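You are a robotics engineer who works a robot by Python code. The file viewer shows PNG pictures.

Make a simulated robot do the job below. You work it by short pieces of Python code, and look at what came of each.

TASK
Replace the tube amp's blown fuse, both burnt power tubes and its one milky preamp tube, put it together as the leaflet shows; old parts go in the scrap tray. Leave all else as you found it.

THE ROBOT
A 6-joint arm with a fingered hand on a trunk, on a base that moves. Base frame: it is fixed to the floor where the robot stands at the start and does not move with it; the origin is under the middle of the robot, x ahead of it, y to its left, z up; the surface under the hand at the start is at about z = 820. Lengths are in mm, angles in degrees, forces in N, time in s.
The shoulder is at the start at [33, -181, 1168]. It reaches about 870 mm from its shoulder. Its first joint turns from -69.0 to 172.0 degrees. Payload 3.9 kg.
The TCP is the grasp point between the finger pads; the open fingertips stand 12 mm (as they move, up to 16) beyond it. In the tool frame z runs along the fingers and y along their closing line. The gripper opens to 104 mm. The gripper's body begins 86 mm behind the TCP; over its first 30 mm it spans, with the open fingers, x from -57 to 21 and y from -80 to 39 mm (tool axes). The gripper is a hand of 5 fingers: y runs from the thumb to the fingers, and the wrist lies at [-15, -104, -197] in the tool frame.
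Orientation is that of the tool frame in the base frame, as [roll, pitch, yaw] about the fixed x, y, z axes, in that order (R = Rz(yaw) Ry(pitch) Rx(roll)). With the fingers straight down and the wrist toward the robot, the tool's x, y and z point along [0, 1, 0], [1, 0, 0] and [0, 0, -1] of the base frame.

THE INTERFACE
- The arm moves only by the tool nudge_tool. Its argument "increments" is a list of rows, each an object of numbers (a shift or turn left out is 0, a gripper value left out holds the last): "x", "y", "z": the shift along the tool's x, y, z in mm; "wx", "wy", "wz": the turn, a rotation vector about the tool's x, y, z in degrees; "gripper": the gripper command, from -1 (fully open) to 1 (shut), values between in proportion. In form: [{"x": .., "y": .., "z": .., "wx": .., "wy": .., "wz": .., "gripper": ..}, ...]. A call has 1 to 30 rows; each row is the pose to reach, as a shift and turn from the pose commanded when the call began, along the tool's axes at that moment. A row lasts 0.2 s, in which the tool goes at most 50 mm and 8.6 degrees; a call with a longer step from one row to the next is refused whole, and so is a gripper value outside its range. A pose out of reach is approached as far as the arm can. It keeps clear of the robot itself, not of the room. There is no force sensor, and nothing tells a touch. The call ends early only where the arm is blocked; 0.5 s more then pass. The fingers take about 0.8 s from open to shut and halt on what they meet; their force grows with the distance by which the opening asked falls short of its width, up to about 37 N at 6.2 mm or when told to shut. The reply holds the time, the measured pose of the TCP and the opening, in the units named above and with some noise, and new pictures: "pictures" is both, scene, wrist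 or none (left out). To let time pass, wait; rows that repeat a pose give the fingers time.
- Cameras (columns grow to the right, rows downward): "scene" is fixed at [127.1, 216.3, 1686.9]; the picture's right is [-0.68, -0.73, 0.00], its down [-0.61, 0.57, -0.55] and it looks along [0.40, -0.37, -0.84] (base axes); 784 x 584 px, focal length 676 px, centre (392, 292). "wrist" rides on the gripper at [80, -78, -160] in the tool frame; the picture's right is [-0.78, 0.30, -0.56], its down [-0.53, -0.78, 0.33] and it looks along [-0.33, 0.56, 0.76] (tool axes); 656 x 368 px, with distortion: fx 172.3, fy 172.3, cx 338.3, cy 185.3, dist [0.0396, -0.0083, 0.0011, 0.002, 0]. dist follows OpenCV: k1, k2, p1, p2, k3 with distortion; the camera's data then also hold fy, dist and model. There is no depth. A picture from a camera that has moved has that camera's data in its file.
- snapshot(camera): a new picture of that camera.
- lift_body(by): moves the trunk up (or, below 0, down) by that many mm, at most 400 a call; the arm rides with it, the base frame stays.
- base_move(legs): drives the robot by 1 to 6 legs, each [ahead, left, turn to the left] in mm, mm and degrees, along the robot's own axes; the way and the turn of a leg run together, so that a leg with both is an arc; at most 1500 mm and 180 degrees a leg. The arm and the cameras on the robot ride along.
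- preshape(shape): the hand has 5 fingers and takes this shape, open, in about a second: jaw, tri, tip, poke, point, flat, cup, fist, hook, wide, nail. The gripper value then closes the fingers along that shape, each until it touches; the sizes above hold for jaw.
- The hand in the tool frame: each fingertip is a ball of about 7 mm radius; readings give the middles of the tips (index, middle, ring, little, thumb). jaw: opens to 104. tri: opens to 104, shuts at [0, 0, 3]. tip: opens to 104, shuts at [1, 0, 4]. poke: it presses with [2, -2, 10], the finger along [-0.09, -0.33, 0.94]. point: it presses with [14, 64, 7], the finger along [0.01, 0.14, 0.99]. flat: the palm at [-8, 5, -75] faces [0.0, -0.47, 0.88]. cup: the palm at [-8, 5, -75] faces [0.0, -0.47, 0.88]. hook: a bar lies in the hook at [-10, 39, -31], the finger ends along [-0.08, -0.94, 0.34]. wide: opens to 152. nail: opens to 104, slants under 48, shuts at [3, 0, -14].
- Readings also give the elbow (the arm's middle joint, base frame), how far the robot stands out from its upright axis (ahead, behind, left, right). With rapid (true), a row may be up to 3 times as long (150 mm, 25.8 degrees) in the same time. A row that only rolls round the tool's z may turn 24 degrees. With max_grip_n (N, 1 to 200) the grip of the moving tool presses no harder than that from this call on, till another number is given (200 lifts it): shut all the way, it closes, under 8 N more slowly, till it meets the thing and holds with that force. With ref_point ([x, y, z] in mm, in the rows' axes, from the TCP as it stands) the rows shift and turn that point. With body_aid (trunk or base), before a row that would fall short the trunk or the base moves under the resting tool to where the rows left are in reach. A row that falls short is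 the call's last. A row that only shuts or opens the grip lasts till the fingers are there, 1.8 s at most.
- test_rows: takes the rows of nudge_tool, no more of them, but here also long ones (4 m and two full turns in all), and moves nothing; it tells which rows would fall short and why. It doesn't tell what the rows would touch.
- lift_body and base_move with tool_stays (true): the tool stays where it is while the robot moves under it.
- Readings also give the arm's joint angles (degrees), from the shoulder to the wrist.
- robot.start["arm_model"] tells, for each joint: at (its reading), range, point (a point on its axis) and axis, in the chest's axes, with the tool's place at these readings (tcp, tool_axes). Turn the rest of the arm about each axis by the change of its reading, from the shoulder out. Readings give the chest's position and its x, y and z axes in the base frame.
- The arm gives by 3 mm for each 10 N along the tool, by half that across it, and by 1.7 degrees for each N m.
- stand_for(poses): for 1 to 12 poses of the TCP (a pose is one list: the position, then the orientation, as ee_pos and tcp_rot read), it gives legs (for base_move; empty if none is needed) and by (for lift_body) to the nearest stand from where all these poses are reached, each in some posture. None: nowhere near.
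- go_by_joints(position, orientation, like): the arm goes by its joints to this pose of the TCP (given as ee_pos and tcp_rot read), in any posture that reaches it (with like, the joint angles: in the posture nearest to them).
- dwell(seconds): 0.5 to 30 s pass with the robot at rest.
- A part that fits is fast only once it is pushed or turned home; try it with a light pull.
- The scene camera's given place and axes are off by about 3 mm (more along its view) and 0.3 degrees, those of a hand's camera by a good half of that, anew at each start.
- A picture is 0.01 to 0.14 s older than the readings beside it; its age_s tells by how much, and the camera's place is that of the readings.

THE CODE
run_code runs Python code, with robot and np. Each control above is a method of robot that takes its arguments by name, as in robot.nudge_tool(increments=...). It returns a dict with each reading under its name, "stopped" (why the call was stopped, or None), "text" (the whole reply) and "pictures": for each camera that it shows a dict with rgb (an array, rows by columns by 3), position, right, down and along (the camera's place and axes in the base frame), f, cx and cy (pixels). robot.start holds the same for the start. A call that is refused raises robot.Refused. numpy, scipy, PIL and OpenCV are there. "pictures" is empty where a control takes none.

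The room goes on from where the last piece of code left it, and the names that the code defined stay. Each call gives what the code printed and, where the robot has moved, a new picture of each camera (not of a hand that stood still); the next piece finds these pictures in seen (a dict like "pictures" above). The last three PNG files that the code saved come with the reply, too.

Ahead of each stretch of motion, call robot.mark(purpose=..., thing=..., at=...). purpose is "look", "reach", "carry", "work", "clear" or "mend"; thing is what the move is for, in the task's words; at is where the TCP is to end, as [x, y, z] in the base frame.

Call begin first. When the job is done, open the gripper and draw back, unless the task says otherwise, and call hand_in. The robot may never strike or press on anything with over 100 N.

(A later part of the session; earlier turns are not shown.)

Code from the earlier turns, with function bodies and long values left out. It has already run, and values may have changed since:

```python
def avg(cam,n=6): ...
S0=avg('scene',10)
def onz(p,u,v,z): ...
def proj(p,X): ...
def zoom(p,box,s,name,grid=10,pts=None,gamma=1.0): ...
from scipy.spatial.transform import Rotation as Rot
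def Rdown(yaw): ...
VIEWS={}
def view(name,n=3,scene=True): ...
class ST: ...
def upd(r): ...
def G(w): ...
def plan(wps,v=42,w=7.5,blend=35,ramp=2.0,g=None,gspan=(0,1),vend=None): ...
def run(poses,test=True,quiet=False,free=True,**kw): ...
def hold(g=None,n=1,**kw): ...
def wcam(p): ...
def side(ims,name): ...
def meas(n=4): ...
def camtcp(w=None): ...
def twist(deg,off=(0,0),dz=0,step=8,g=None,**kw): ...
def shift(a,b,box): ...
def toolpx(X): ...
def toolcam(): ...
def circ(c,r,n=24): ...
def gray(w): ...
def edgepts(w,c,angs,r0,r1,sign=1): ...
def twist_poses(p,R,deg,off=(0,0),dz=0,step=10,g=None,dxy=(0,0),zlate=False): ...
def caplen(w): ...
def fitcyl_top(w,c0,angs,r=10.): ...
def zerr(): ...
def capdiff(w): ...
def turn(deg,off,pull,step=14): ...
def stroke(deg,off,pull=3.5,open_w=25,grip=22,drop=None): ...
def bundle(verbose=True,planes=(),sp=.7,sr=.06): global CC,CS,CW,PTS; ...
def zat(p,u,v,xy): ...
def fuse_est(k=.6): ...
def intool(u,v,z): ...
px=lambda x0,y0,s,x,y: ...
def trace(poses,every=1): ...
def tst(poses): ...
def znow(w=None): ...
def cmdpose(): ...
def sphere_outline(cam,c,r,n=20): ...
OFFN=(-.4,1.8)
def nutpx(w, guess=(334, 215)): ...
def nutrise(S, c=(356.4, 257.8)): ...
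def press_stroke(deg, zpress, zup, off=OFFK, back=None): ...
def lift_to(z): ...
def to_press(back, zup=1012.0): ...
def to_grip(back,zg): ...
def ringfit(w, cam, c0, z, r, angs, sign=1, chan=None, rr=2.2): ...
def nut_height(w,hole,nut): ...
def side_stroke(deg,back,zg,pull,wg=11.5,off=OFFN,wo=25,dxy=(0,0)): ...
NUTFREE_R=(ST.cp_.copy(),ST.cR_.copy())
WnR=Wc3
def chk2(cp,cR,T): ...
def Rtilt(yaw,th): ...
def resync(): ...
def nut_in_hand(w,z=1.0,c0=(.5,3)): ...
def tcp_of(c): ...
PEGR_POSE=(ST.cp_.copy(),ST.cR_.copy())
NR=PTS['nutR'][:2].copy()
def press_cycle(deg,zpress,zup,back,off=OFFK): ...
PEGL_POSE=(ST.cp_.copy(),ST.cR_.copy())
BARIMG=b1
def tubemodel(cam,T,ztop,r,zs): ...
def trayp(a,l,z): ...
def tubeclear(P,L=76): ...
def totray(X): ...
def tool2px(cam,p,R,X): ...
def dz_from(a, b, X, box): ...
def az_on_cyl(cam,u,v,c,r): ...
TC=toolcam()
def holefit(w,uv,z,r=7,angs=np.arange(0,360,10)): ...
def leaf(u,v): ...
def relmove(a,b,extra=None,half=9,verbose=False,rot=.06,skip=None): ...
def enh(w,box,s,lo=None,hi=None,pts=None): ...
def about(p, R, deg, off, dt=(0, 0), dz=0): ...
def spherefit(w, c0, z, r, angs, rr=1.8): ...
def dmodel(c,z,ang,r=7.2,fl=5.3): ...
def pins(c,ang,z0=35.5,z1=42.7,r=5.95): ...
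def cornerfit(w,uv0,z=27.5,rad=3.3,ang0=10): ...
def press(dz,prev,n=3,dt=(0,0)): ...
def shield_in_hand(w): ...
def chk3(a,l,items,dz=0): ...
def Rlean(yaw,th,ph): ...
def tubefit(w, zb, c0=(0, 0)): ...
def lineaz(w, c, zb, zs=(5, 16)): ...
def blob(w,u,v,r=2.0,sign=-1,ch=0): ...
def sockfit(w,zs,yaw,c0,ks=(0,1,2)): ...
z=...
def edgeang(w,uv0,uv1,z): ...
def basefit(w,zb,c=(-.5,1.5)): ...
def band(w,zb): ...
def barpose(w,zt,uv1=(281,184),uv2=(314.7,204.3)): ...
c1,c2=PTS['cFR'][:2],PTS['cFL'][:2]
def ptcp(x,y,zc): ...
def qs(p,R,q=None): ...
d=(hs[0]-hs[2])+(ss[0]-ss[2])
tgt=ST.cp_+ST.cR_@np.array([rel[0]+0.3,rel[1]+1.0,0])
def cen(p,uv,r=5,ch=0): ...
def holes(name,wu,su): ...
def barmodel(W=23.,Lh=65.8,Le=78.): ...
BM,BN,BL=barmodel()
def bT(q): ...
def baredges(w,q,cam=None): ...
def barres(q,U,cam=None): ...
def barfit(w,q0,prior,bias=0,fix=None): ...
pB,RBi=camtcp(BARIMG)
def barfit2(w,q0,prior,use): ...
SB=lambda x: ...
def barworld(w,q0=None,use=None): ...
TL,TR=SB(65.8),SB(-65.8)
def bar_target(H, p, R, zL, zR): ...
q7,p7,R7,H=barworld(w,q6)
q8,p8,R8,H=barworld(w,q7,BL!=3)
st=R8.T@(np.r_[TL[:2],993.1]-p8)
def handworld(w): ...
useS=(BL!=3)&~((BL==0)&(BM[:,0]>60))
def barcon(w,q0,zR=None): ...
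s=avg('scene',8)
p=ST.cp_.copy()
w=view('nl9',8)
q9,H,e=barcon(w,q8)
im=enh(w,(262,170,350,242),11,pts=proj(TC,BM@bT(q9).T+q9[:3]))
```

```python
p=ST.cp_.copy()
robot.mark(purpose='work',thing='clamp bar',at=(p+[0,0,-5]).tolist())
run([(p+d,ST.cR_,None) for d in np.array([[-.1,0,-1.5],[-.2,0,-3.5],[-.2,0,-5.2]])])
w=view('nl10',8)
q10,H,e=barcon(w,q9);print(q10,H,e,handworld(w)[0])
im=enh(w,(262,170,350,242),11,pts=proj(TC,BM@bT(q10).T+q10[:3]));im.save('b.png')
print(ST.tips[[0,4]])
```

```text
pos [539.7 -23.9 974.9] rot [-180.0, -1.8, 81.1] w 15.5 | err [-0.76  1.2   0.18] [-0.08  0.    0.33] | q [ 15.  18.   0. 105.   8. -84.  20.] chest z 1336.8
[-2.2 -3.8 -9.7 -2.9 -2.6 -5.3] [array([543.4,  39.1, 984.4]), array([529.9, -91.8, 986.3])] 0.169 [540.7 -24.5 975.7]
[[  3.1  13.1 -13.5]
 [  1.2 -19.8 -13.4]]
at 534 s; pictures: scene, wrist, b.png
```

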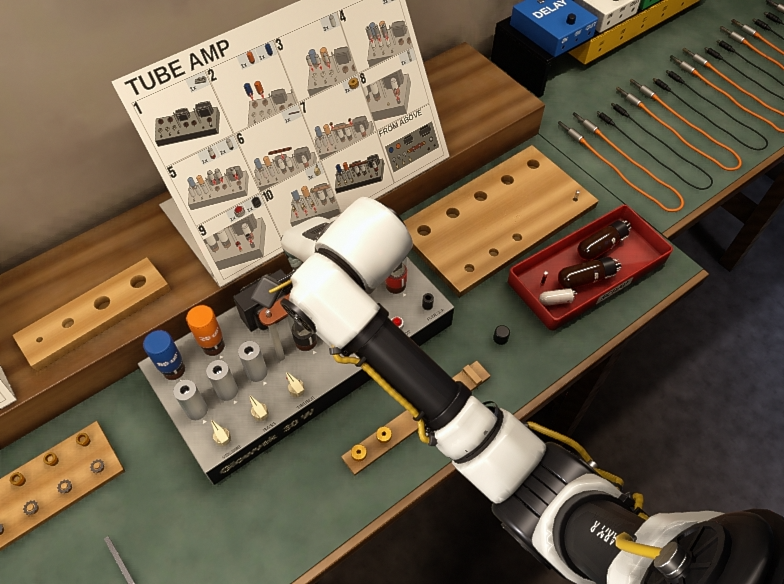

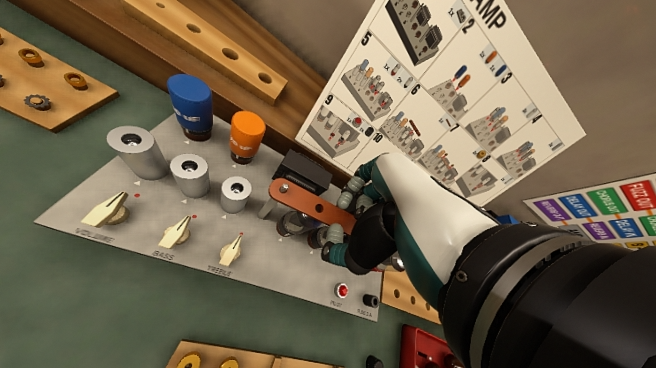

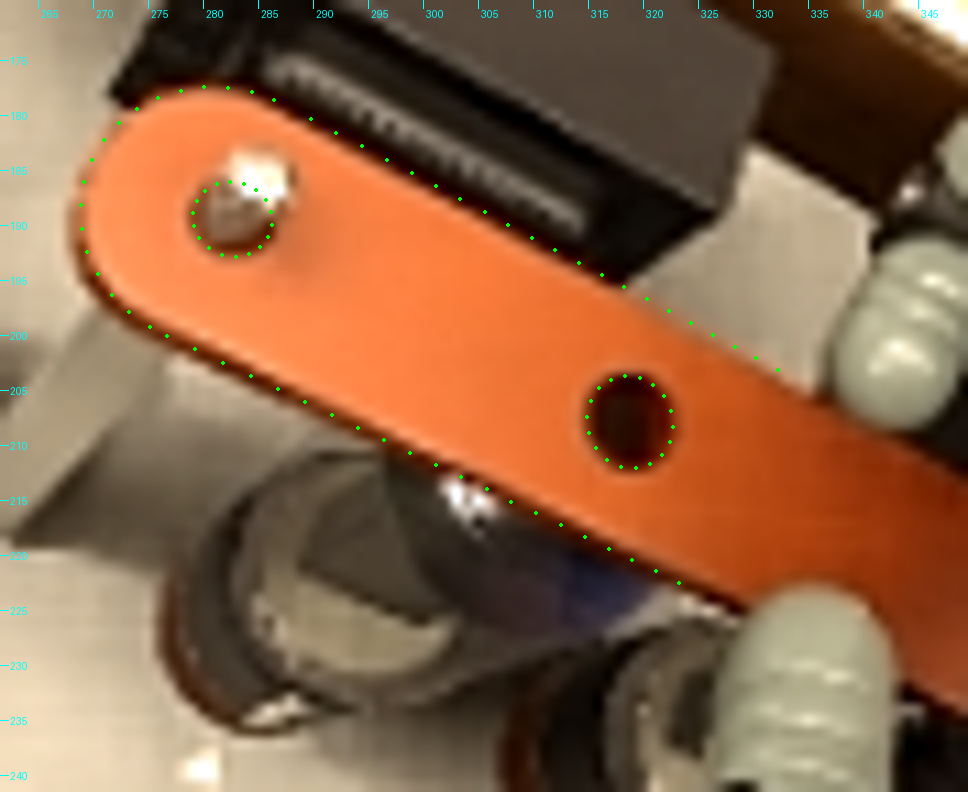

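```python
p=ST.cp_.copy();R=ST.cR_.copy()
robot.mark(purpose='clear',thing='clamp bar',at=(p+[0,0,30]).tolist())
run([(p+[0,0,-1.0],R,None)])
hold(G(38))
print(ST.tips[[0,4]])
w=view('nl11',5)
q,H,e=barcon(w,q10);print(q,H,e)
im=enh(w,(262,170,360,252),10);im.save('b.png')
print(PEGR_POSE,PEGL_POSE)
```

```text
pos [539.4 -24.2 974.4] rot [-180.0, -1.8, 81.1] w 15.5 | err [-1.06  0.9   0.68] [-0.08  0.    0.33] | q [ 15.  18.   0. 105.   8. -83.  20.] chest z 1336.8
pos [540.2 -25.9 975.5] rot [-180.0, -1.8, 81.1] w 38.4 | err [-0.26 -0.8   1.78] [-0.08  0.    0.33] | q [ 15.  18.   0. 105.   8. -83.  19.] chest z 1336.8
[[  2.1  27.  -13.9]
 [  1.  -26.9 -14.3]]
[-2.3 -4.  -9.7 -3.2 -1.8 -1.8] [array([543. ,  38.7, 984.2]), array([530.2, -92.3, 984.3])] 0.247
(array([376.8,   1. , 842.5]), array([[-0.3,  0.9,  0. ],
       [ 0.9,  0.3,  0. ],
       [ 0. ,  0. , -1. ]])) (array([380.6,  42.1, 842.5]), array([[-0.3,  0.9,  0. ],
       [ 0.9,  0.3,  0. ],
       [ 0. ,  0. , -1. ]]))
at 535 s; pictures: scene, wrist, b.png
```

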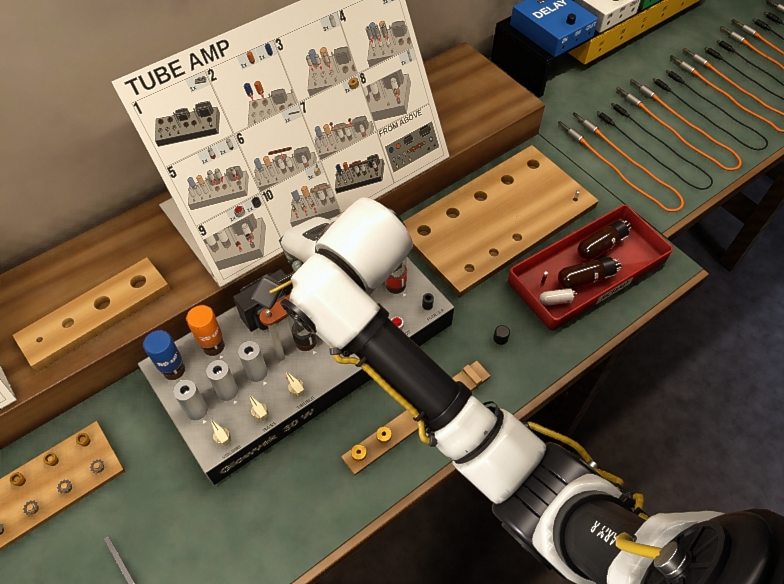

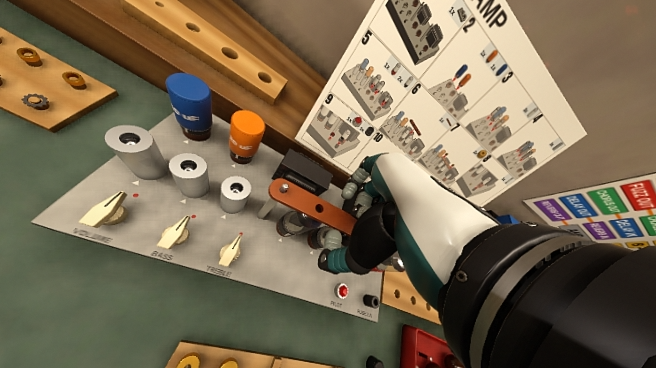

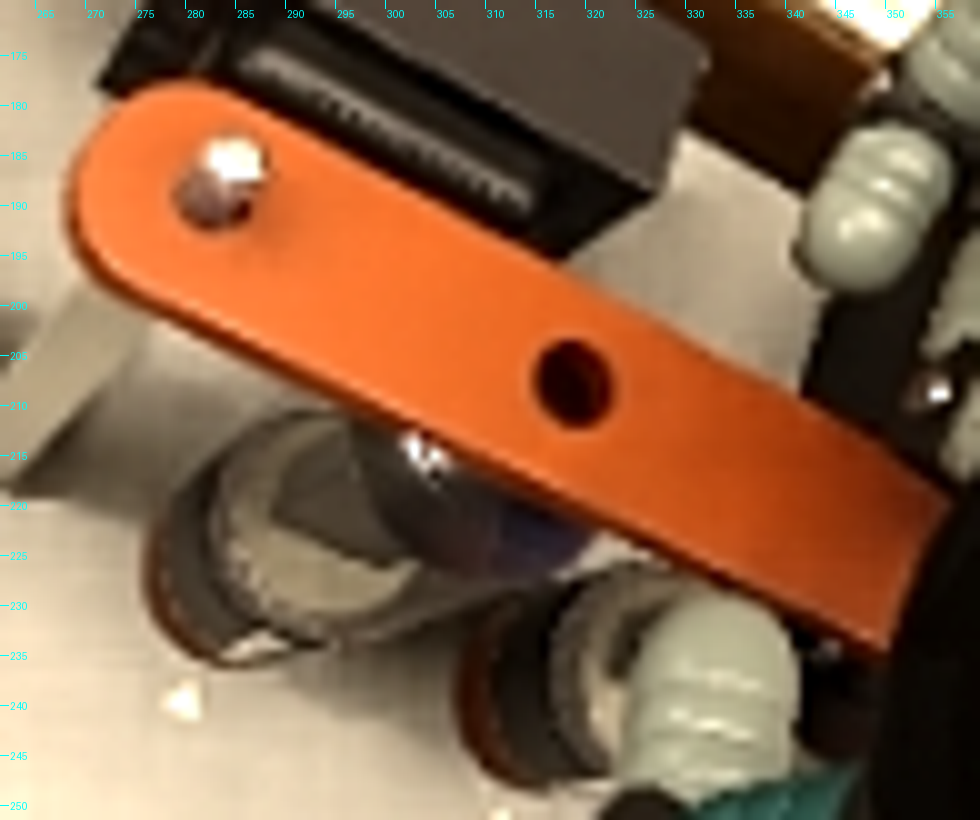

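```python
print(list(VIEWS.keys()))
s=avg('scene',10)
def nutS(s,c0,z=842): return ringfit(s,CC['S'],c0,z,10,list(range(-70,110,8)),chan=(0,1,-1),sign=-1,rr=2.5)[0]
for nm in list(VIEWS.keys()):
    if 's' in VIEWS[nm]:
        a=VIEWS[nm]['s']
        try: print(nm,shift(a,s,(374,424,394,444)),shift(a,s,(348,442,368,462)),end=' | ')
        except Exception as e: pass
print()
print(nutS(s,(376,1)),nutS(s,(380,43)))
w=VIEWS['nl1']['w']
zoom(s,(335,400,435,480),11,'a.png',grid=10,pts=proj(CC['S'],np.array([[*nutS(s,(376,1)),842],[*nutS(s,(380,43)),842]])))
print(PEGR_POSE[0]+PEGR_POSE[1]@np.r_[OFFN,0],PEGL_POSE[0]+PEGL_POSE[1]@np.r_[OFFN,0])
```

```text
['W2', 'W3', 'W4', 'W6', 'W7', 'W9', 'pegR', 'v', 'bar0', 'bar1', 'bar2', 't2a', 'tr1', 'tr2', 't1a', 'tr3', 'tr4', 'sh0', 'sh1', 'p0', 'tr5', 'tr6', 'np0', 'np1', 'sh2', 'sh3', 'n1a', 'n1b', 'n2a', 'n2b', 'bar3', 'bar4', 'pt0', 'pt1', 'pt2', 'pt3', 'pt4', 'pt5', 'nl0', 'nl1', 'nl2', 'nl3', 'nl4', 'nl5', 'nl6', 'nl7', 'nl8', 'nl9', 'nl10', 'nl11']
W2 [-10.4399995803833, 9.050000190734863] [-2.609999895095825, 3.859999895095825] | W3 [-11.529999732971191, 9.9399995803833] [-2.109999895095825, 3.5199999809265137] | W4 [-11.34000015258789, 9.859999656677246] [-2.380000114440918, 3.740000009536743] | W6 [-11.489999771118164, 10.029999732971191] [-2.25, 3.640000104904175] | W7 [-11.489999771118164, 9.979999542236328] [-2.3299999237060547, 3.700000047683716] | W9 [2.619999885559082, 10.529999732971191] [-2.559999942779541, 3.880000114440918] | bar0 [0.6200000047683716, 1.3300000429153442] [0.8399999737739563, 1.2999999523162842] | bar1 [0.6499999761581421, 1.2799999713897705] [0.800000011920929, 1.350000023841858] | bar2 [0.6800000071525574, 1.2699999809265137] [0.8399999737739563, 1.350000023841858] | t2a [0.6700000166893005,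 1.2699999809265137] [0.7799999713897705, 1.399999976158142] | tr1 [0.6700000166893005, 1.2899999618530273] [0.8299999833106995, 1.3600000143051147] | tr2 [0.699999988079071, 1.2899999618530273] [0.8399999737739563, 1.340000033378601] | t1a [0.6800000071525574, 1.2599999904632568] [0.8399999737739563, 1.3600000143051147] | tr3 [0.6800000071525574, 1.2999999523162842] [0.8100000023841858, 1.3700000047683716] | tr4 [0.6800000071525574, 1.2899999618530273] [0.8299999833106995, 1.340000033378601] | sh0 [0.6700000166893005, 1.25] [0.8199999928474426, 1.3200000524520874] | p0 [0.6499999761581421, 1.2200000286102295] [0.800000011920929, 1.2899999618530273] | tr5 [0.6800000071525574, 1.2799999713897705] [0.7900000214576721, 1.3700000047683716] | tr6 [0.6800000071525574, 1.2999999523162842] [0.800000011920929, 1.3700000047683716] | np0 [0.6700000166893005, 1.2699999809265137] [0.8100000023841858, 1.350000023841858] | np1 [0.6600000262260437, 1.2200000286102295] [0.8100000023841858, 1.309999942779541] | sh3 [0.6800000071525574, 1.2400000095367432] [0.8500000238418579, 1.3200000524520874] | n1a [0.6600000262260437, 1.2599999904632568] [0.8100000023841858, 1.3600000143051147] | n2a [0.6800000071525574, 1.2599999904632568] [0.8100000023841858, 1.3700000047683716] | n2b [0.6700000166893005, 1.2599999904632568] [0.800000011920929, 1.350000023841858] | bar3 [0.699999988079071, 1.2599999904632568] [0.8299999833106995, 1.350000023841858] | bar4 [0.05000000074505806, 0.029999999329447746] [0.019999999552965164, 0.019999999552965164] | pt0 [0.0, 0.009999999776482582] [0.0, 0.009999999776482582] | pt1 [0.0, 0.019999999552965164] [0.019999999552965164, 0.05000000074505806] | pt2 [0.009999999776482582, 0.009999999776482582] [0.019999999552965164, 0.05000000074505806] | pt3 [-0.009999999776482582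, 0.03999999910593033] [0.019999999552965164, 0.05000000074505806] | pt4 [-0.009999999776482582, 0.03999999910593033] [0.019999999552965164, 0.05000000074505806] | pt5 [-0.009999999776482582, 0.03999999910593033] [0.019999999552965164, 0.05000000074505806] | nl0 [-0.0, 0.03999999910593033] [0.019999999552965164, 0.05000000074505806] | nl1 [-0.0, 0.029999999329447746] [0.009999999776482582, 0.05000000074505806] | nl2 [-0.009999999776482582, 0.029999999329447746] [0.009999999776482582, 0.05000000074505806] | nl3 [-0.009999999776482582, 0.029999999329447746] [0.019999999552965164, 0.05000000074505806] | nl4 [-0.009999999776482582, 0.03999999910593033] [0.019999999552965164, 0.05000000074505806] | nl5 [-0.009999999776482582, 0.03999999910593033] [0.009999999776482582, 0.05000000074505806] | nl6 [0.029999999329447746, 0.009999999776482582] [0.029999999329447746, 0.019999999552965164] | nl7 [0.029999999329447746, 0.03999999910593033] [0.019999999552965164, 0.029999999329447746] | nl8 [0.009999999776482582, 0.009999999776482582] [0.029999999329447746, 0.019999999552965164] | nl9 [0.019999999552965164, 0.019999999552965164] [0.009999999776482582, 0.009999999776482582] | nl10 [0.029999999329447746, 0.009999999776482582] [0.019999999552965164, 0.0] | nl11 [0.009999999776482582, 0.009999999776482582] [0.029999999329447746, 0.009999999776482582] | 
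[378.4   1.7] [382.   42.6]
[378.6   1.2 842.5] [382.5  42.4 842.5]
at 535 s; pictures: a.png
```

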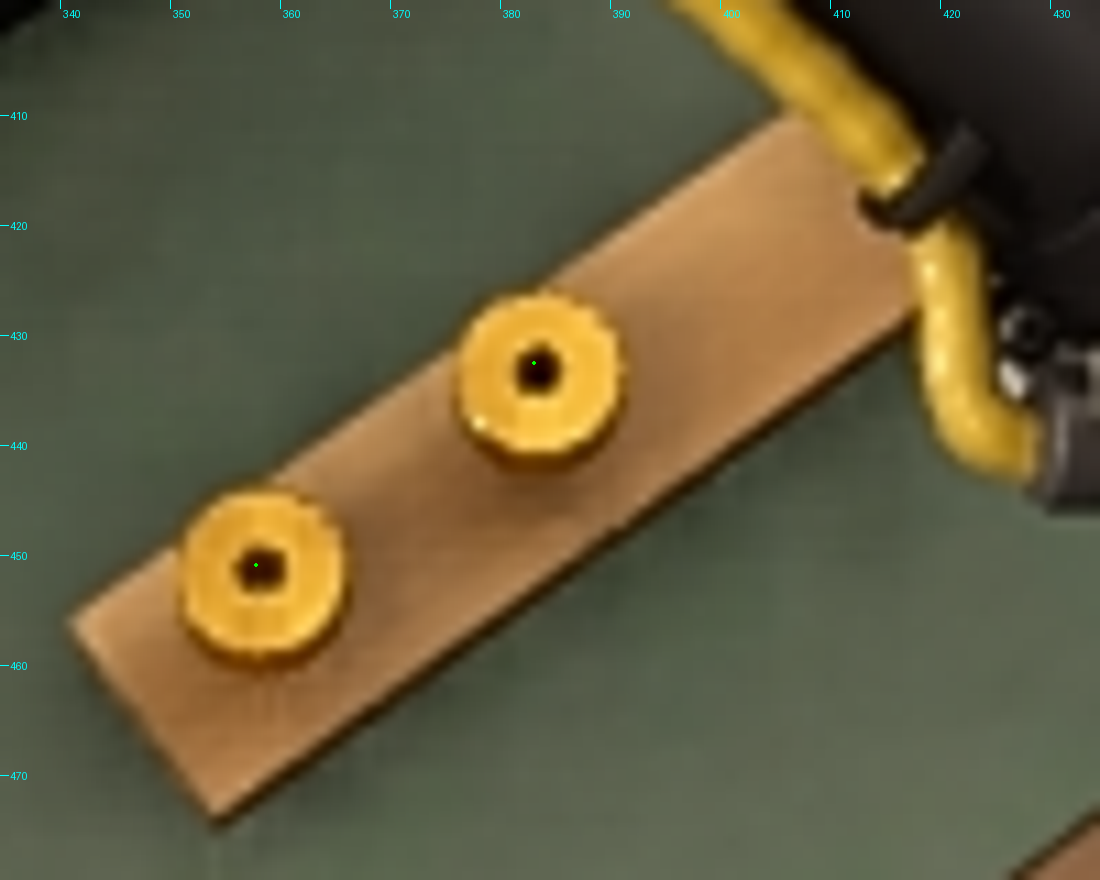

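```python
dS=onz(CC['S'],383.5+.68,433+1.27,842)-onz(CC['S'],383.5,433,842);dS2=onz(CC['S'],358+.81,451+1.35,842)-onz(CC['S'],358,451,842)
print(dS,dS2,onz(CC['S'],383.4,433.2,842),onz(CC['S'],358.1,451.2,842))
R110=Rdown(110)
hov=PEGR_POSE[0]+dS+[0,0,32]
p=ST.cp_.copy()
P=plan([(p+[0,0,30],ST.cR_,14),(np.array([435,-6,980.]),Rdown(100),50),(hov,R110)],v=40,ramp=2.5)
trace(P);t=tst(P);print(t)
assert t[0].startswith('every')
robot.mark(purpose='reach',thing='right thumb nut',at=(PEGR_POSE[0]+dS).tolist())
run(P)
r=robot.preshape(shape='tri');upd(r);ST.g=-1.
w=view('nr0',5);s=VIEWS['nr0']['s']
zoom(s,(240,220,420,370),6,'a.png',grid=20)
c=wcam(w)
for c0 in ((377,1),(381,42)):
    print(ringfit(w,c,c0,842,10,list(range(-60,160,10)),chan=(0,1,-1),sign=-1,rr=2.5),ringfit(w,c,c0,842,3.,range(0,360,15),chan=(0,1,0),sign=1,rr=1.5))
zoom(w,(240,150,400,300),7,'b.png',grid=10,pts=proj(c,np.array([[377,1,842],[381,42,842]])))
```

```text
[-1.9  0.5  0. ] [-2.1  0.4  0. ] [377.4   2.  842. ] [381.4  42.6 842. ]
[540. -25. 982.] [ 15.  18. 105.   9. -84.  20.] e0 elbow[ 154.  -19. 1043.]
[ 533.  -24. 1001.] [ 15.  20. 109.  11. -88.  20.] e0 elbow[ 154.  -27. 1046.]
[498. -17. 994.] [  8.  23. 116.  16. -87.  18.] e0 elbow[ 119.  -50. 1041.]
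[462. -11. 984.] [  1.  27. 123.  21. -84.  17.] e0 elbow[  80.  -76. 1044.]
[431.  -6. 963.] [ -7.  30. 127.  24. -78.  15.] e0 elbow[  43.  -97. 1051.]
[408.  -3. 933.] [-14.  30. 126.  24. -72.  11.] e0 elbow[  13. -101. 1054.]
[391.  -0. 902.] [-18.  29. 125.  24. -66.   7.] e0 elbow[ -10.  -97. 1054.]
[379.   1. 882.] [-20.  28. 123.  25. -63.   3.] e0 elbow[ -24.  -93. 1053.]
[375.   2. 874.] [-21.  28. 123.  25. -61.   2.] e0 elbow[ -28.  -91. 1053.]
['every row is in reach']
pos [374.4   2.  874.6] rot [179.8, 0.0, 110.0] w 38.1 | err [-0.5   0.48  0.1 ] [ 0.07 -0.19  0.  ] | q [-21.  27.   0. 123.  24. -62.   2.] chest z 1337.8
(array([376.8,   3.9]), np.float64(0.5062723199382493), np.float64(0.005105354176513366)) (array([377.2,   3.5]), np.float64(0.09513277699070066), np.float64(-0.01675830121308164))
(array([380.1,  44.1]), np.float64(0.7289801955193775), np.float64(0.6432326732317888)) (array([381.1,  44.3]), np.float64(0.049439824570790325), np.float64(0.03438904965376155))
at 542 s; pictures: scene, wrist, a.png, b.png
```

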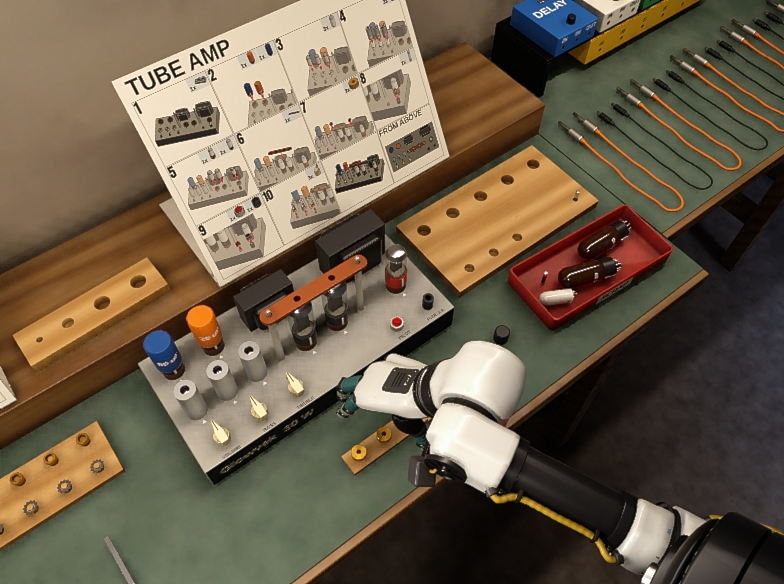

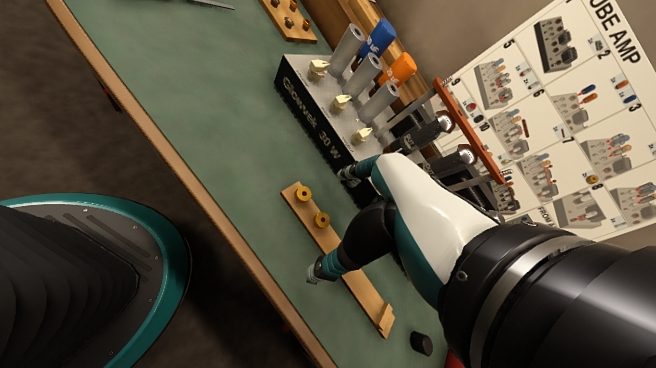

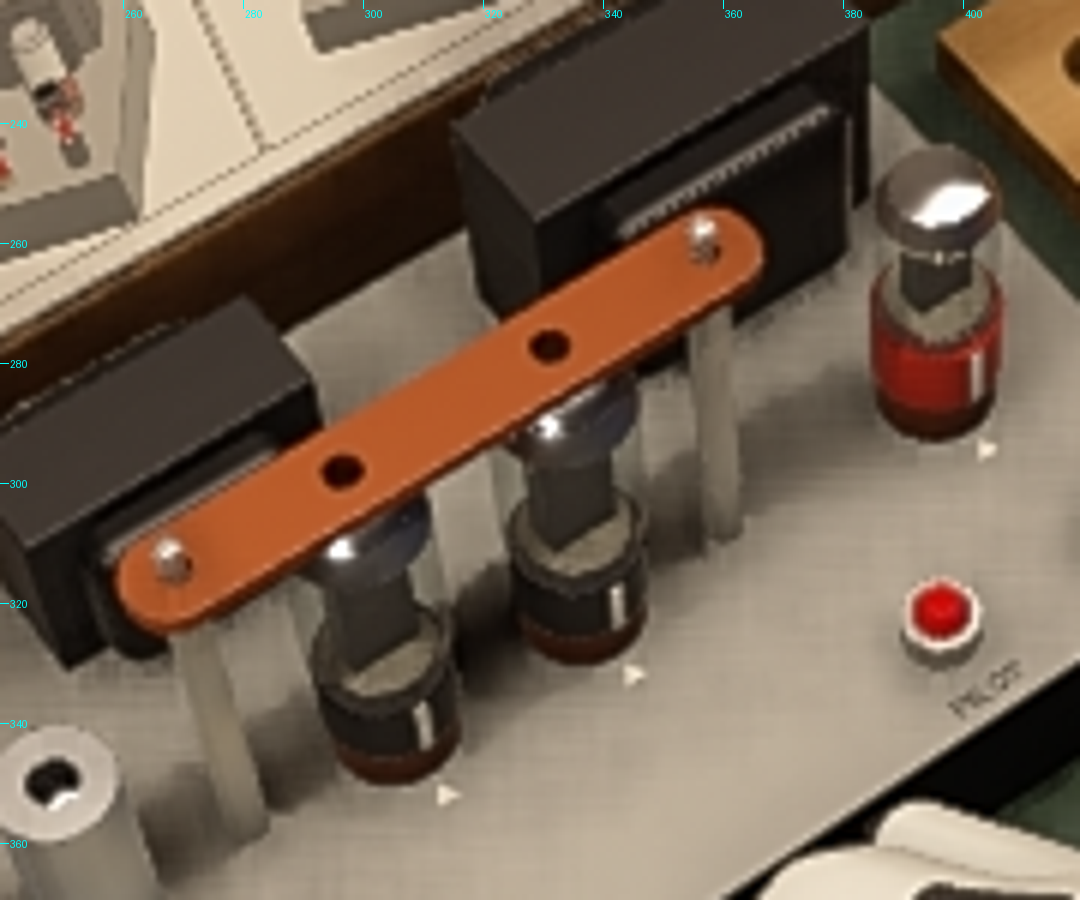

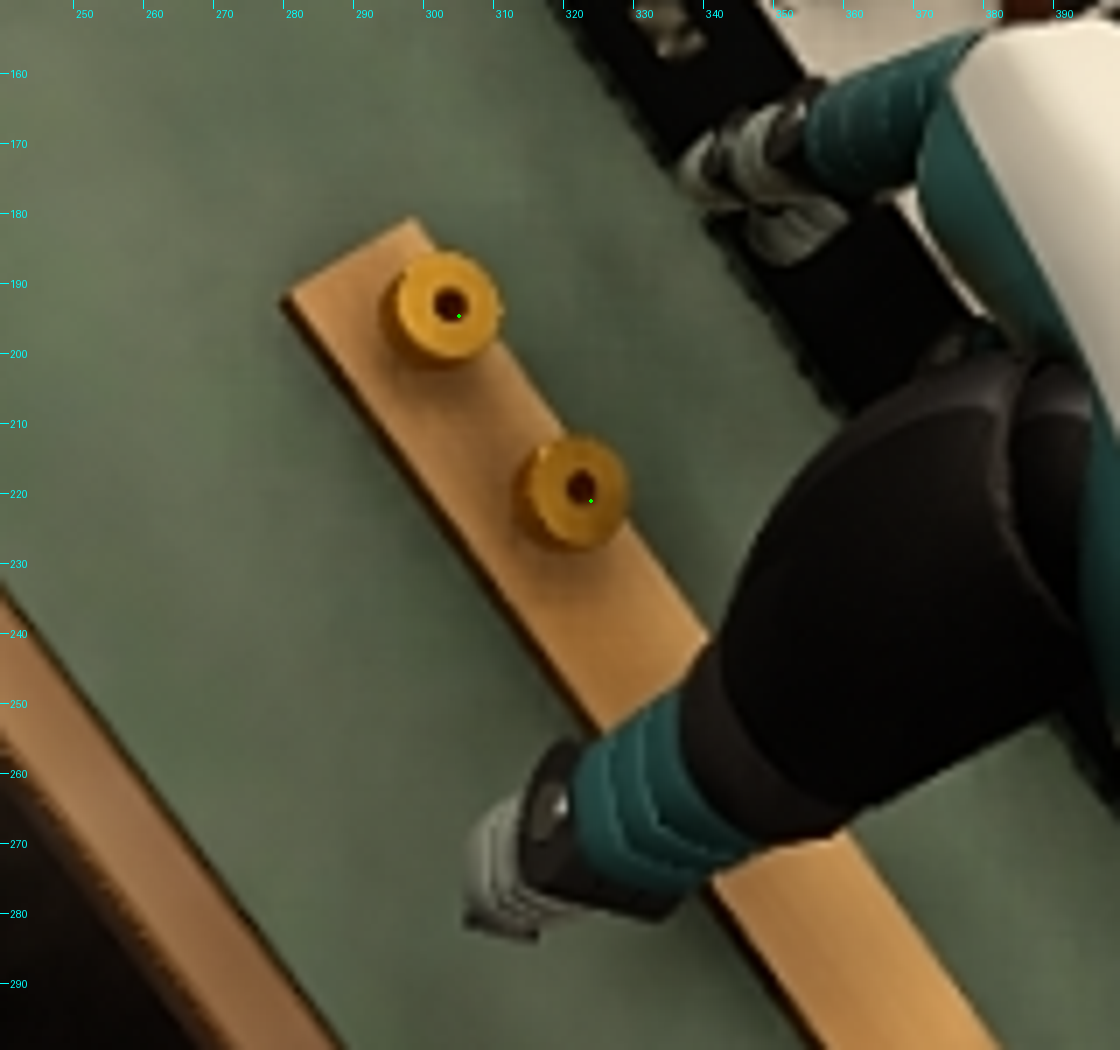

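```python
s=VIEWS['nr0']['s']
for nm,ref in (('S0',S0),('bar0',VIEWS['bar0']['s'])):
    print(nm,[shift(ref,s,b) for b in ((288,290,305,305),(322,270,340,285),(305,280,322,297))])
w=VIEWS['nr0']['w'];z=znow();print(z)
c2=ringfit(w,TC,intool(322.5,219,z-842)[:2],z-842,3.,range(0,360,15),chan=(0,1,0),sign=1,rr=1.5);print(c2)
d=ST.cR_@np.r_[c2[0]-np.array(OFFN),0]
tgt=ST.cp_+d;tgt[2]=843.3;print(tgt,PEGR_POSE[0]+dS)
P=plan([(np.r_[tgt[:2],858],R110,6),(tgt,R110)],v=9,g=G(27),gspan=(0,.7))
robot.mark(purpose='reach',thing='right thumb nut',at=tgt.tolist())
run(P)
w=view('nr1',5);z=znow();print(z,ST.tips[[0,1,4]])
print(nut_in_hand(w,z-842))
zoom(w,(295,175,375,250),13,'b.png',grid=10)
```

```text
S0 [[0.2800000011920929, -0.38999998569488525], [0.25, -0.3100000023841858], [2.2100000381469727, -1.7000000476837158]]
Traceback (most recent call last):
  File "code222", line 4, in <module>
    print(nm,[shift(ref,s,b) for b in ((288,290,305,305),(322,270,340,285),(305,280,322,297))])
              ~~~~~^^^^^^^^^
  File "code21", line 7, in shift
    cc,M=cv2.findTransformECC(A[y0:y1,x0:x1],B,M,cv2.MOTION_TRANSLATION,(3,50,1e-5),None,3)
         ~~~~~~~~~~~~~~~~~~~~^^^^^^^^^^^^^^^^^^^^^^^^^^^^^^^^^^^^^^^^^^^^^^^^^^^^^^^^^^^^^^
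cv2.error: OpenCV(4.12.0) /io/opencv/modules/video/src/ecc.cpp:589: error: (-7:Iterations do not converge) The algorithm stopped before its convergence. The correlation is going to be minimized. Images may be uncorrelated or non-overlapped in function 'findTransformECC'
at 542 s; pictures: none, as the robot has not moved
```

```python
w=VIEWS['nr0']['w'];z=znow();print(z)
c2=ringfit(w,TC,intool(322.5,219,z-842)[:2],z-842,3.,range(0,360,15),chan=(0,1,0),sign=1,rr=1.5);print(c2)
d=ST.cR_@np.r_[c2[0]-np.array(OFFN),0]
tgt=ST.cp_+d;tgt[2]=843.3;print(tgt,PEGR_POSE[0]+dS)
assert np.linalg.norm((tgt-PEGR_POSE[0]-dS)[:2])<3
P=plan([(np.r_[tgt[:2],858],R110,6),(tgt,R110)],v=9,g=G(27),gspan=(0,.7))
robot.mark(purpose='reach',thing='right thumb nut',at=tgt.tolist())
run(P)
w=view('nr1',5);z=znow();print(z,ST.tips[[0,1,4]])
print(nut_in_hand(w,z-842))
zoom(w,(295,175,375,250),13,'b.png',grid=10)
```

```text
874.440524783995
(array([-1.8,  4. ]), np.float64(0.05963552631173874), np.float64(-0.024892297089907034))
[377.4   1.  843.3] [374.9   1.5 842.5]
pos [377.2   0.9 842.6] rot [179.8, 0.0, 110.0] w 26.5 | err [-0.21 -0.06 -0.7 ] [ 0.07 -0.19  0.  ] | q [-20.  23.   0. 117.  24. -58.  -3.] chest z 1337.8
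842.4883322840667 [[  8.5  20.6   3.4]
 [ -8.7  21.2   4.3]
 [  0.2 -21.4   3.5]]
(array([-0. ,  0.4]), array([0.6, 1.3]), np.float64(0.54), np.float64(0.14))
at 546 s; pictures: scene, wrist, b.png
```

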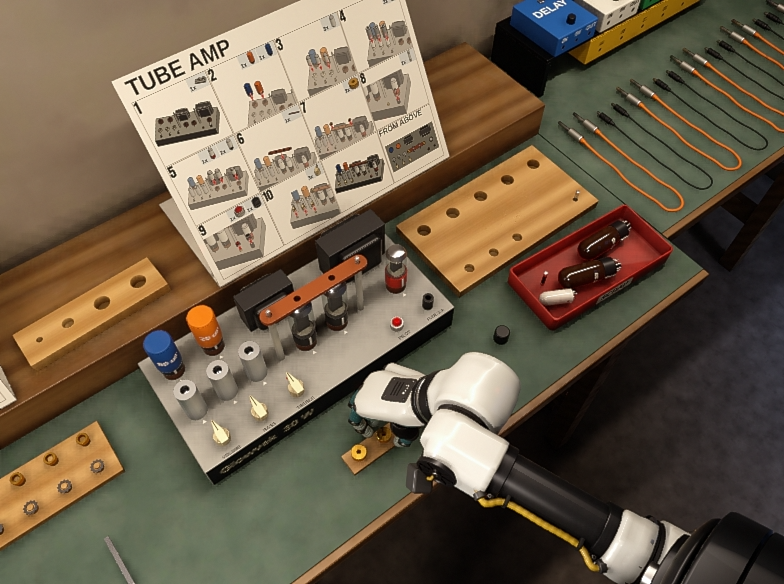

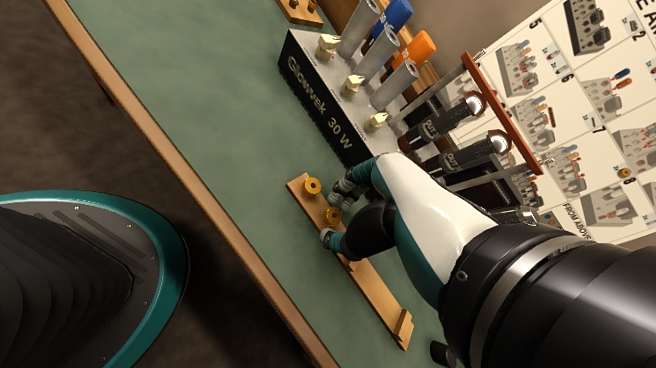

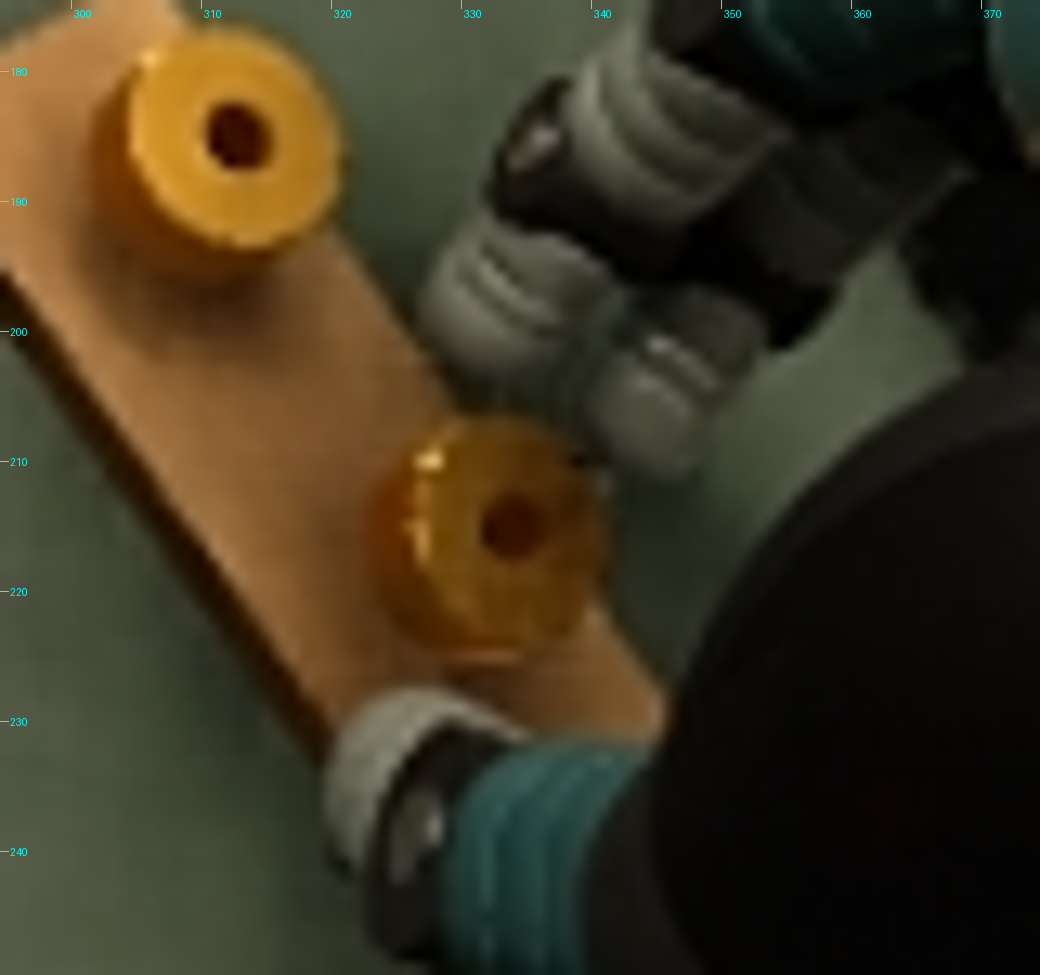

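```python
p=ST.cp_+ST.cR_@np.array([.8,-.3,0])+[0,0,.4]
robot.mark(purpose='carry',thing='right thumb nut',at=[NR[0],NR[1],996.5])
run([(p,R110,G(19)),(p,R110,G(11.5)),(p,R110,None)],max_grip_n=12)
print(ST.tips[[0,1,4]])
run([(p+[0,0,z],R110,None) for z in (2,7,14)])
w=view('nr2',5);print(ST.tips[[0,1,4]])
for z in (0,1,2): print(z,nut_in_hand(w,z,(0,2)))
zoom(w,(295,175,375,250),13,'b.png',grid=10)
```

```text
pos [377.5   3.1 843.4] rot [179.7, 0.0, 110.0] w 17.4 | err [ 0.65  1.49 -0.3 ] [ 0.1  -0.28 -0.  ] | q [-20.  23.   0. 118.  24. -58.  -3.] chest z 1337.8
[[  9.   15.9   2.5]
 [ -8.8  14.    2.4]
 [  0.1 -12.3   1.9]]
pos [376.7   2.3 857.7] rot [179.7, 0.0, 110.0] w 15.8 | err [-0.15  0.69  0.  ] [ 0.1  -0.28 -0.  ] | q [-20.  25.   0. 120.  24. -60.  -1.] chest z 1337.8
[[  9.   15.9   2.5]
 [ -8.8  14.    2.4]
 [  0.2 -12.6   2.3]]
0 (array([1.4, 1.9]), array([1.7, 3.4]), np.float64(0.64), np.float64(0.18))
1 (array([1. , 2.6]), array([1.2, 3.9]), np.float64(0.62), np.float64(0.19))
2 (array([0.4, 3. ]), array([0.7, 4.4]), np.float64(0.53), np.float64(0.17))
at 549 s; pictures: scene, wrist, b.png
```

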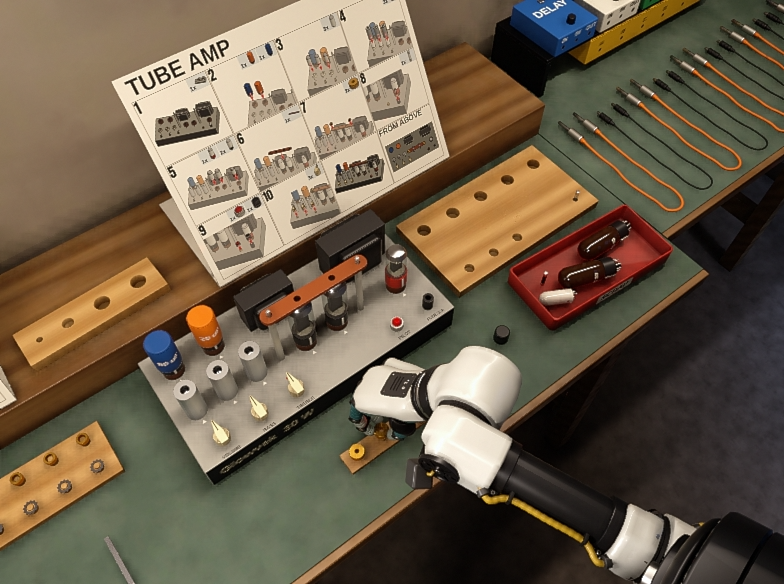

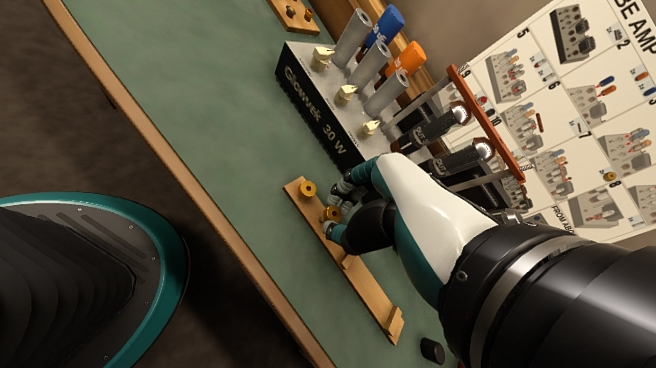

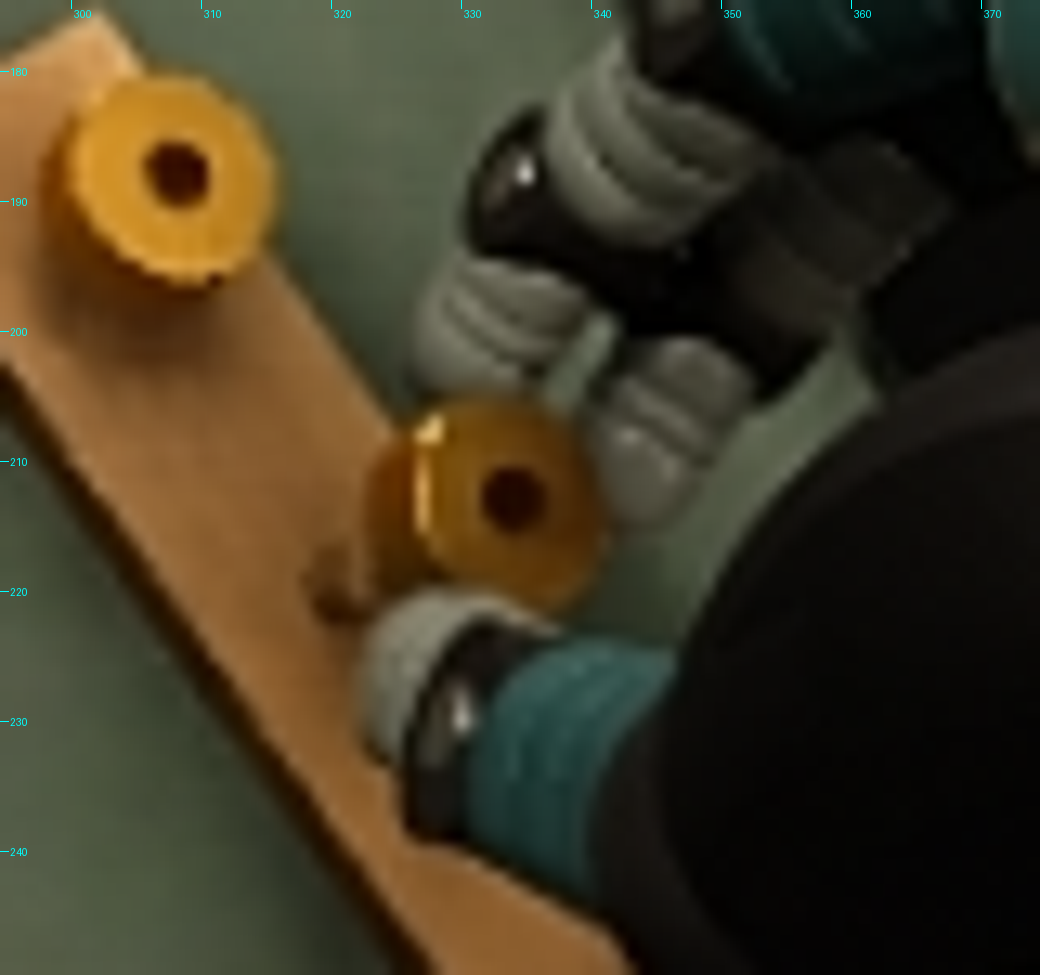

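```python
out=[]
for k,v in list(globals().items()):
    if isinstance(v,dict) and 'rgb' in v and v['rgb'].shape[0]==368:
        try:
            p,R=camtcp(v);out.append((k,p.round(1).tolist(),round(float(Rot.from_matrix(R).as_euler('xyz',degrees=True)[2]),1)))
        except Exception as e: pass
for k,v in VIEWS.items():
    try:
        p,R=camtcp(v['w']);out.append(('V:'+k,p.round(1).tolist(),round(float(Rot.from_matrix(R).as_euler('xyz',degrees=True)[2]),1)))
    except Exception as e: pass
for o in out:
    if o[1][2]>975 or abs(o[1][1]+163)<12 or o[1][1]<-480: print(o)
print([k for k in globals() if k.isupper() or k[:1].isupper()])
```

```text
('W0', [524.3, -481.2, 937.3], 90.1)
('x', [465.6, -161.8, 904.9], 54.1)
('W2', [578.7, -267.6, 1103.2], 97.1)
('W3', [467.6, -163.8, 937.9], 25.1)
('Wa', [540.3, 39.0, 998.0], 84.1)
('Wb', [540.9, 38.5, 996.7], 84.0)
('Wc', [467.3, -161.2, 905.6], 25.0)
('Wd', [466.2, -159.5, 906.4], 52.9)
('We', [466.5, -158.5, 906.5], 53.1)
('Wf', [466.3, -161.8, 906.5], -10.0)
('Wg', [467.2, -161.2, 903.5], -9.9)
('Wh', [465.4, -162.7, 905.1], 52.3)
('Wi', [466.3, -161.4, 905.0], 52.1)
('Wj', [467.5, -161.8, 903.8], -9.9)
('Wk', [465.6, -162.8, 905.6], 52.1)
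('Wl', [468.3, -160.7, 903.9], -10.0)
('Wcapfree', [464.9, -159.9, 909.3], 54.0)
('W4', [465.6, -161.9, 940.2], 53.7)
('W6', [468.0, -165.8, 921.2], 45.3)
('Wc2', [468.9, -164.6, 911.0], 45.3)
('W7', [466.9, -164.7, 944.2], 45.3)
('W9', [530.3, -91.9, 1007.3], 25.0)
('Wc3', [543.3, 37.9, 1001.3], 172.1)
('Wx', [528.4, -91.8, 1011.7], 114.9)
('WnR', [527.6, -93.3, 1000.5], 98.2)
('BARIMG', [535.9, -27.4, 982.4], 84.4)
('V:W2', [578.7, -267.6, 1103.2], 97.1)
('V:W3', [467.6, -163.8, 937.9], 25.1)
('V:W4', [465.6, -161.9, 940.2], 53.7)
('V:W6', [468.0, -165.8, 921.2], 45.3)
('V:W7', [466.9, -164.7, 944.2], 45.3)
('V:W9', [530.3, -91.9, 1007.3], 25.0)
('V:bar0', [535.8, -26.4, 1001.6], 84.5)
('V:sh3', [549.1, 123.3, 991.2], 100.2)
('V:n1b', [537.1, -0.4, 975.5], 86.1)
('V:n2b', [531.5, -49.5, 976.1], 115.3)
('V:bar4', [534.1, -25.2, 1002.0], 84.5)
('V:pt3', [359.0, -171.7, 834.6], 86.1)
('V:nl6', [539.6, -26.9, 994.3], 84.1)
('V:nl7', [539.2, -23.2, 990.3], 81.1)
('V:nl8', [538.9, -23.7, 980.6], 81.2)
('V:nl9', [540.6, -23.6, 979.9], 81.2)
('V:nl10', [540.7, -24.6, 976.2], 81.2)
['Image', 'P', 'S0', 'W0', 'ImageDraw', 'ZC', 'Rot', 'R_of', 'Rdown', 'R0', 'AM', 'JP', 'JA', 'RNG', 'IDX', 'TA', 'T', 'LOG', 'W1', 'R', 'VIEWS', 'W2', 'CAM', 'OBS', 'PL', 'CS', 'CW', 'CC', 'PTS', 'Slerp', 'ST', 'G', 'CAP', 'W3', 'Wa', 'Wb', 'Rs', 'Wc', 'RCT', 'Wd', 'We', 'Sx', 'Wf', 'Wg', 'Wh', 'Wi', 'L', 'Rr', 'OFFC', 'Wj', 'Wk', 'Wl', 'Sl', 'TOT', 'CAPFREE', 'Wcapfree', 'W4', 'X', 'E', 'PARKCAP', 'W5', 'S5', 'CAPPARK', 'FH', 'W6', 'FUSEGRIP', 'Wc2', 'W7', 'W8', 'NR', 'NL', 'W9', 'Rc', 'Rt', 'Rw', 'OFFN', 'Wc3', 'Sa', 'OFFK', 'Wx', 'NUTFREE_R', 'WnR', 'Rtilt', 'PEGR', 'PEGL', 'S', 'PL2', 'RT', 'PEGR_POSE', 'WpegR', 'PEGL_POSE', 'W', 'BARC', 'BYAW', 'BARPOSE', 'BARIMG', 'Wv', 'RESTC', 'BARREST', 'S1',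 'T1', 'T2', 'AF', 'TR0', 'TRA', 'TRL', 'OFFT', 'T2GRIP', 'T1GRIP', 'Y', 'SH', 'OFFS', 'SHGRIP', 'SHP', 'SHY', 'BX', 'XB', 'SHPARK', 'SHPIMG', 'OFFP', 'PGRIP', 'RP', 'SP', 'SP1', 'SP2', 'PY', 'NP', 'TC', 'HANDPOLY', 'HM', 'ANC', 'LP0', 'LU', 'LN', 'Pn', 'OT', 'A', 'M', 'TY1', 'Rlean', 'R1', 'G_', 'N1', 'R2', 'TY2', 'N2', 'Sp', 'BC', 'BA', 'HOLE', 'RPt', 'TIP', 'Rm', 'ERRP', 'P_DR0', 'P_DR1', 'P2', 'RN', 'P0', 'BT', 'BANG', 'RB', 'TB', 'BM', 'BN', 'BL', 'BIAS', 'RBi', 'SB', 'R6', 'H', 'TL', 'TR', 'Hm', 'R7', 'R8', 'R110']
at 549 s; pictures: none, as the robot has not moved
```

```python
print(NUTFREE_R)
zoom(WnR,(295,175,375,250),13,'a.png',grid=10)
print([nut_in_hand(WnR,z,(0,2)) for z in (0,1)])
OFFH=np.array([1.0,3.2])
R98=Rdown(98)
hov=np.r_[np.array([530.0,-92.0])-(R98@np.r_[OFFH,0])[:2],1006.0];print(hov)
P=plan([(np.array([392,-8,915.]),R110,35),(np.array([455,-70,1012.]),Rdown(102),40),(np.array([505,-90,1016.]),R98,20),(hov,R98)],v=40,ramp=2.5)
trace(P);t=tst(P);print(t)
```

```text
(array([ 527.8,  -92.4, 1000.3]), array([[-0.1,  1. ,  0. ],
       [ 1. ,  0.1,  0. ],
       [-0. ,  0. , -1. ]]))
[(array([0.6, 2.4]), array([0.8, 3.4]), np.float64(0.4), np.float64(0.07)), (array([0.1, 3. ]), array([0.3, 3.9]), np.float64(0.41), np.float64(0.08))]
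[ 527.   -93.4 1006. ]
[379.   0. 865.] [-20.  27. 120.  25. -60.   0.] e0 elbow[ -25.  -84. 1051.]
[384.  -3. 886.] [-19.  30. 122.  27. -62.   3.] e0 elbow[ -18. -101. 1059.]
[395. -12. 916.] [-18.  36. 125.  30. -64.   9.] e0 elbow[  -2. -129. 1076.]
[410. -26. 943.] [-17.  43. 126.  33. -64.  15.] e0 elbow[  16. -158. 1100.]
[427. -43. 969.] [-15.  50. 125.  37. -63.  20.] e0 elbow[  35. -184. 1128.]
[445. -59. 994.] [-12.  57. 124.  41. -63.  25.] e0 elbow[  52. -203. 1155.]
[ 469.  -75. 1012.] [ -6.  55. 120.  43. -67.  23.] e0 elbow[  73. -197. 1149.]
[ 500.  -88. 1015.] [  4.  48. 114.  41. -74.  17.] e0 elbow[ 102. -166. 1120.]
[ 520.  -92. 1009.] [  9.  43. 108.  39. -76.  12.] e0 elbow[ 122. -144. 1105.]
[ 527.  -93. 1006.] [ 10.  42. 106.  38. -76.  10.] e0 elbow[ 129. -137. 1101.]
['every row is in reach']
at 549 s; pictures: scene, wrist, a.png
```

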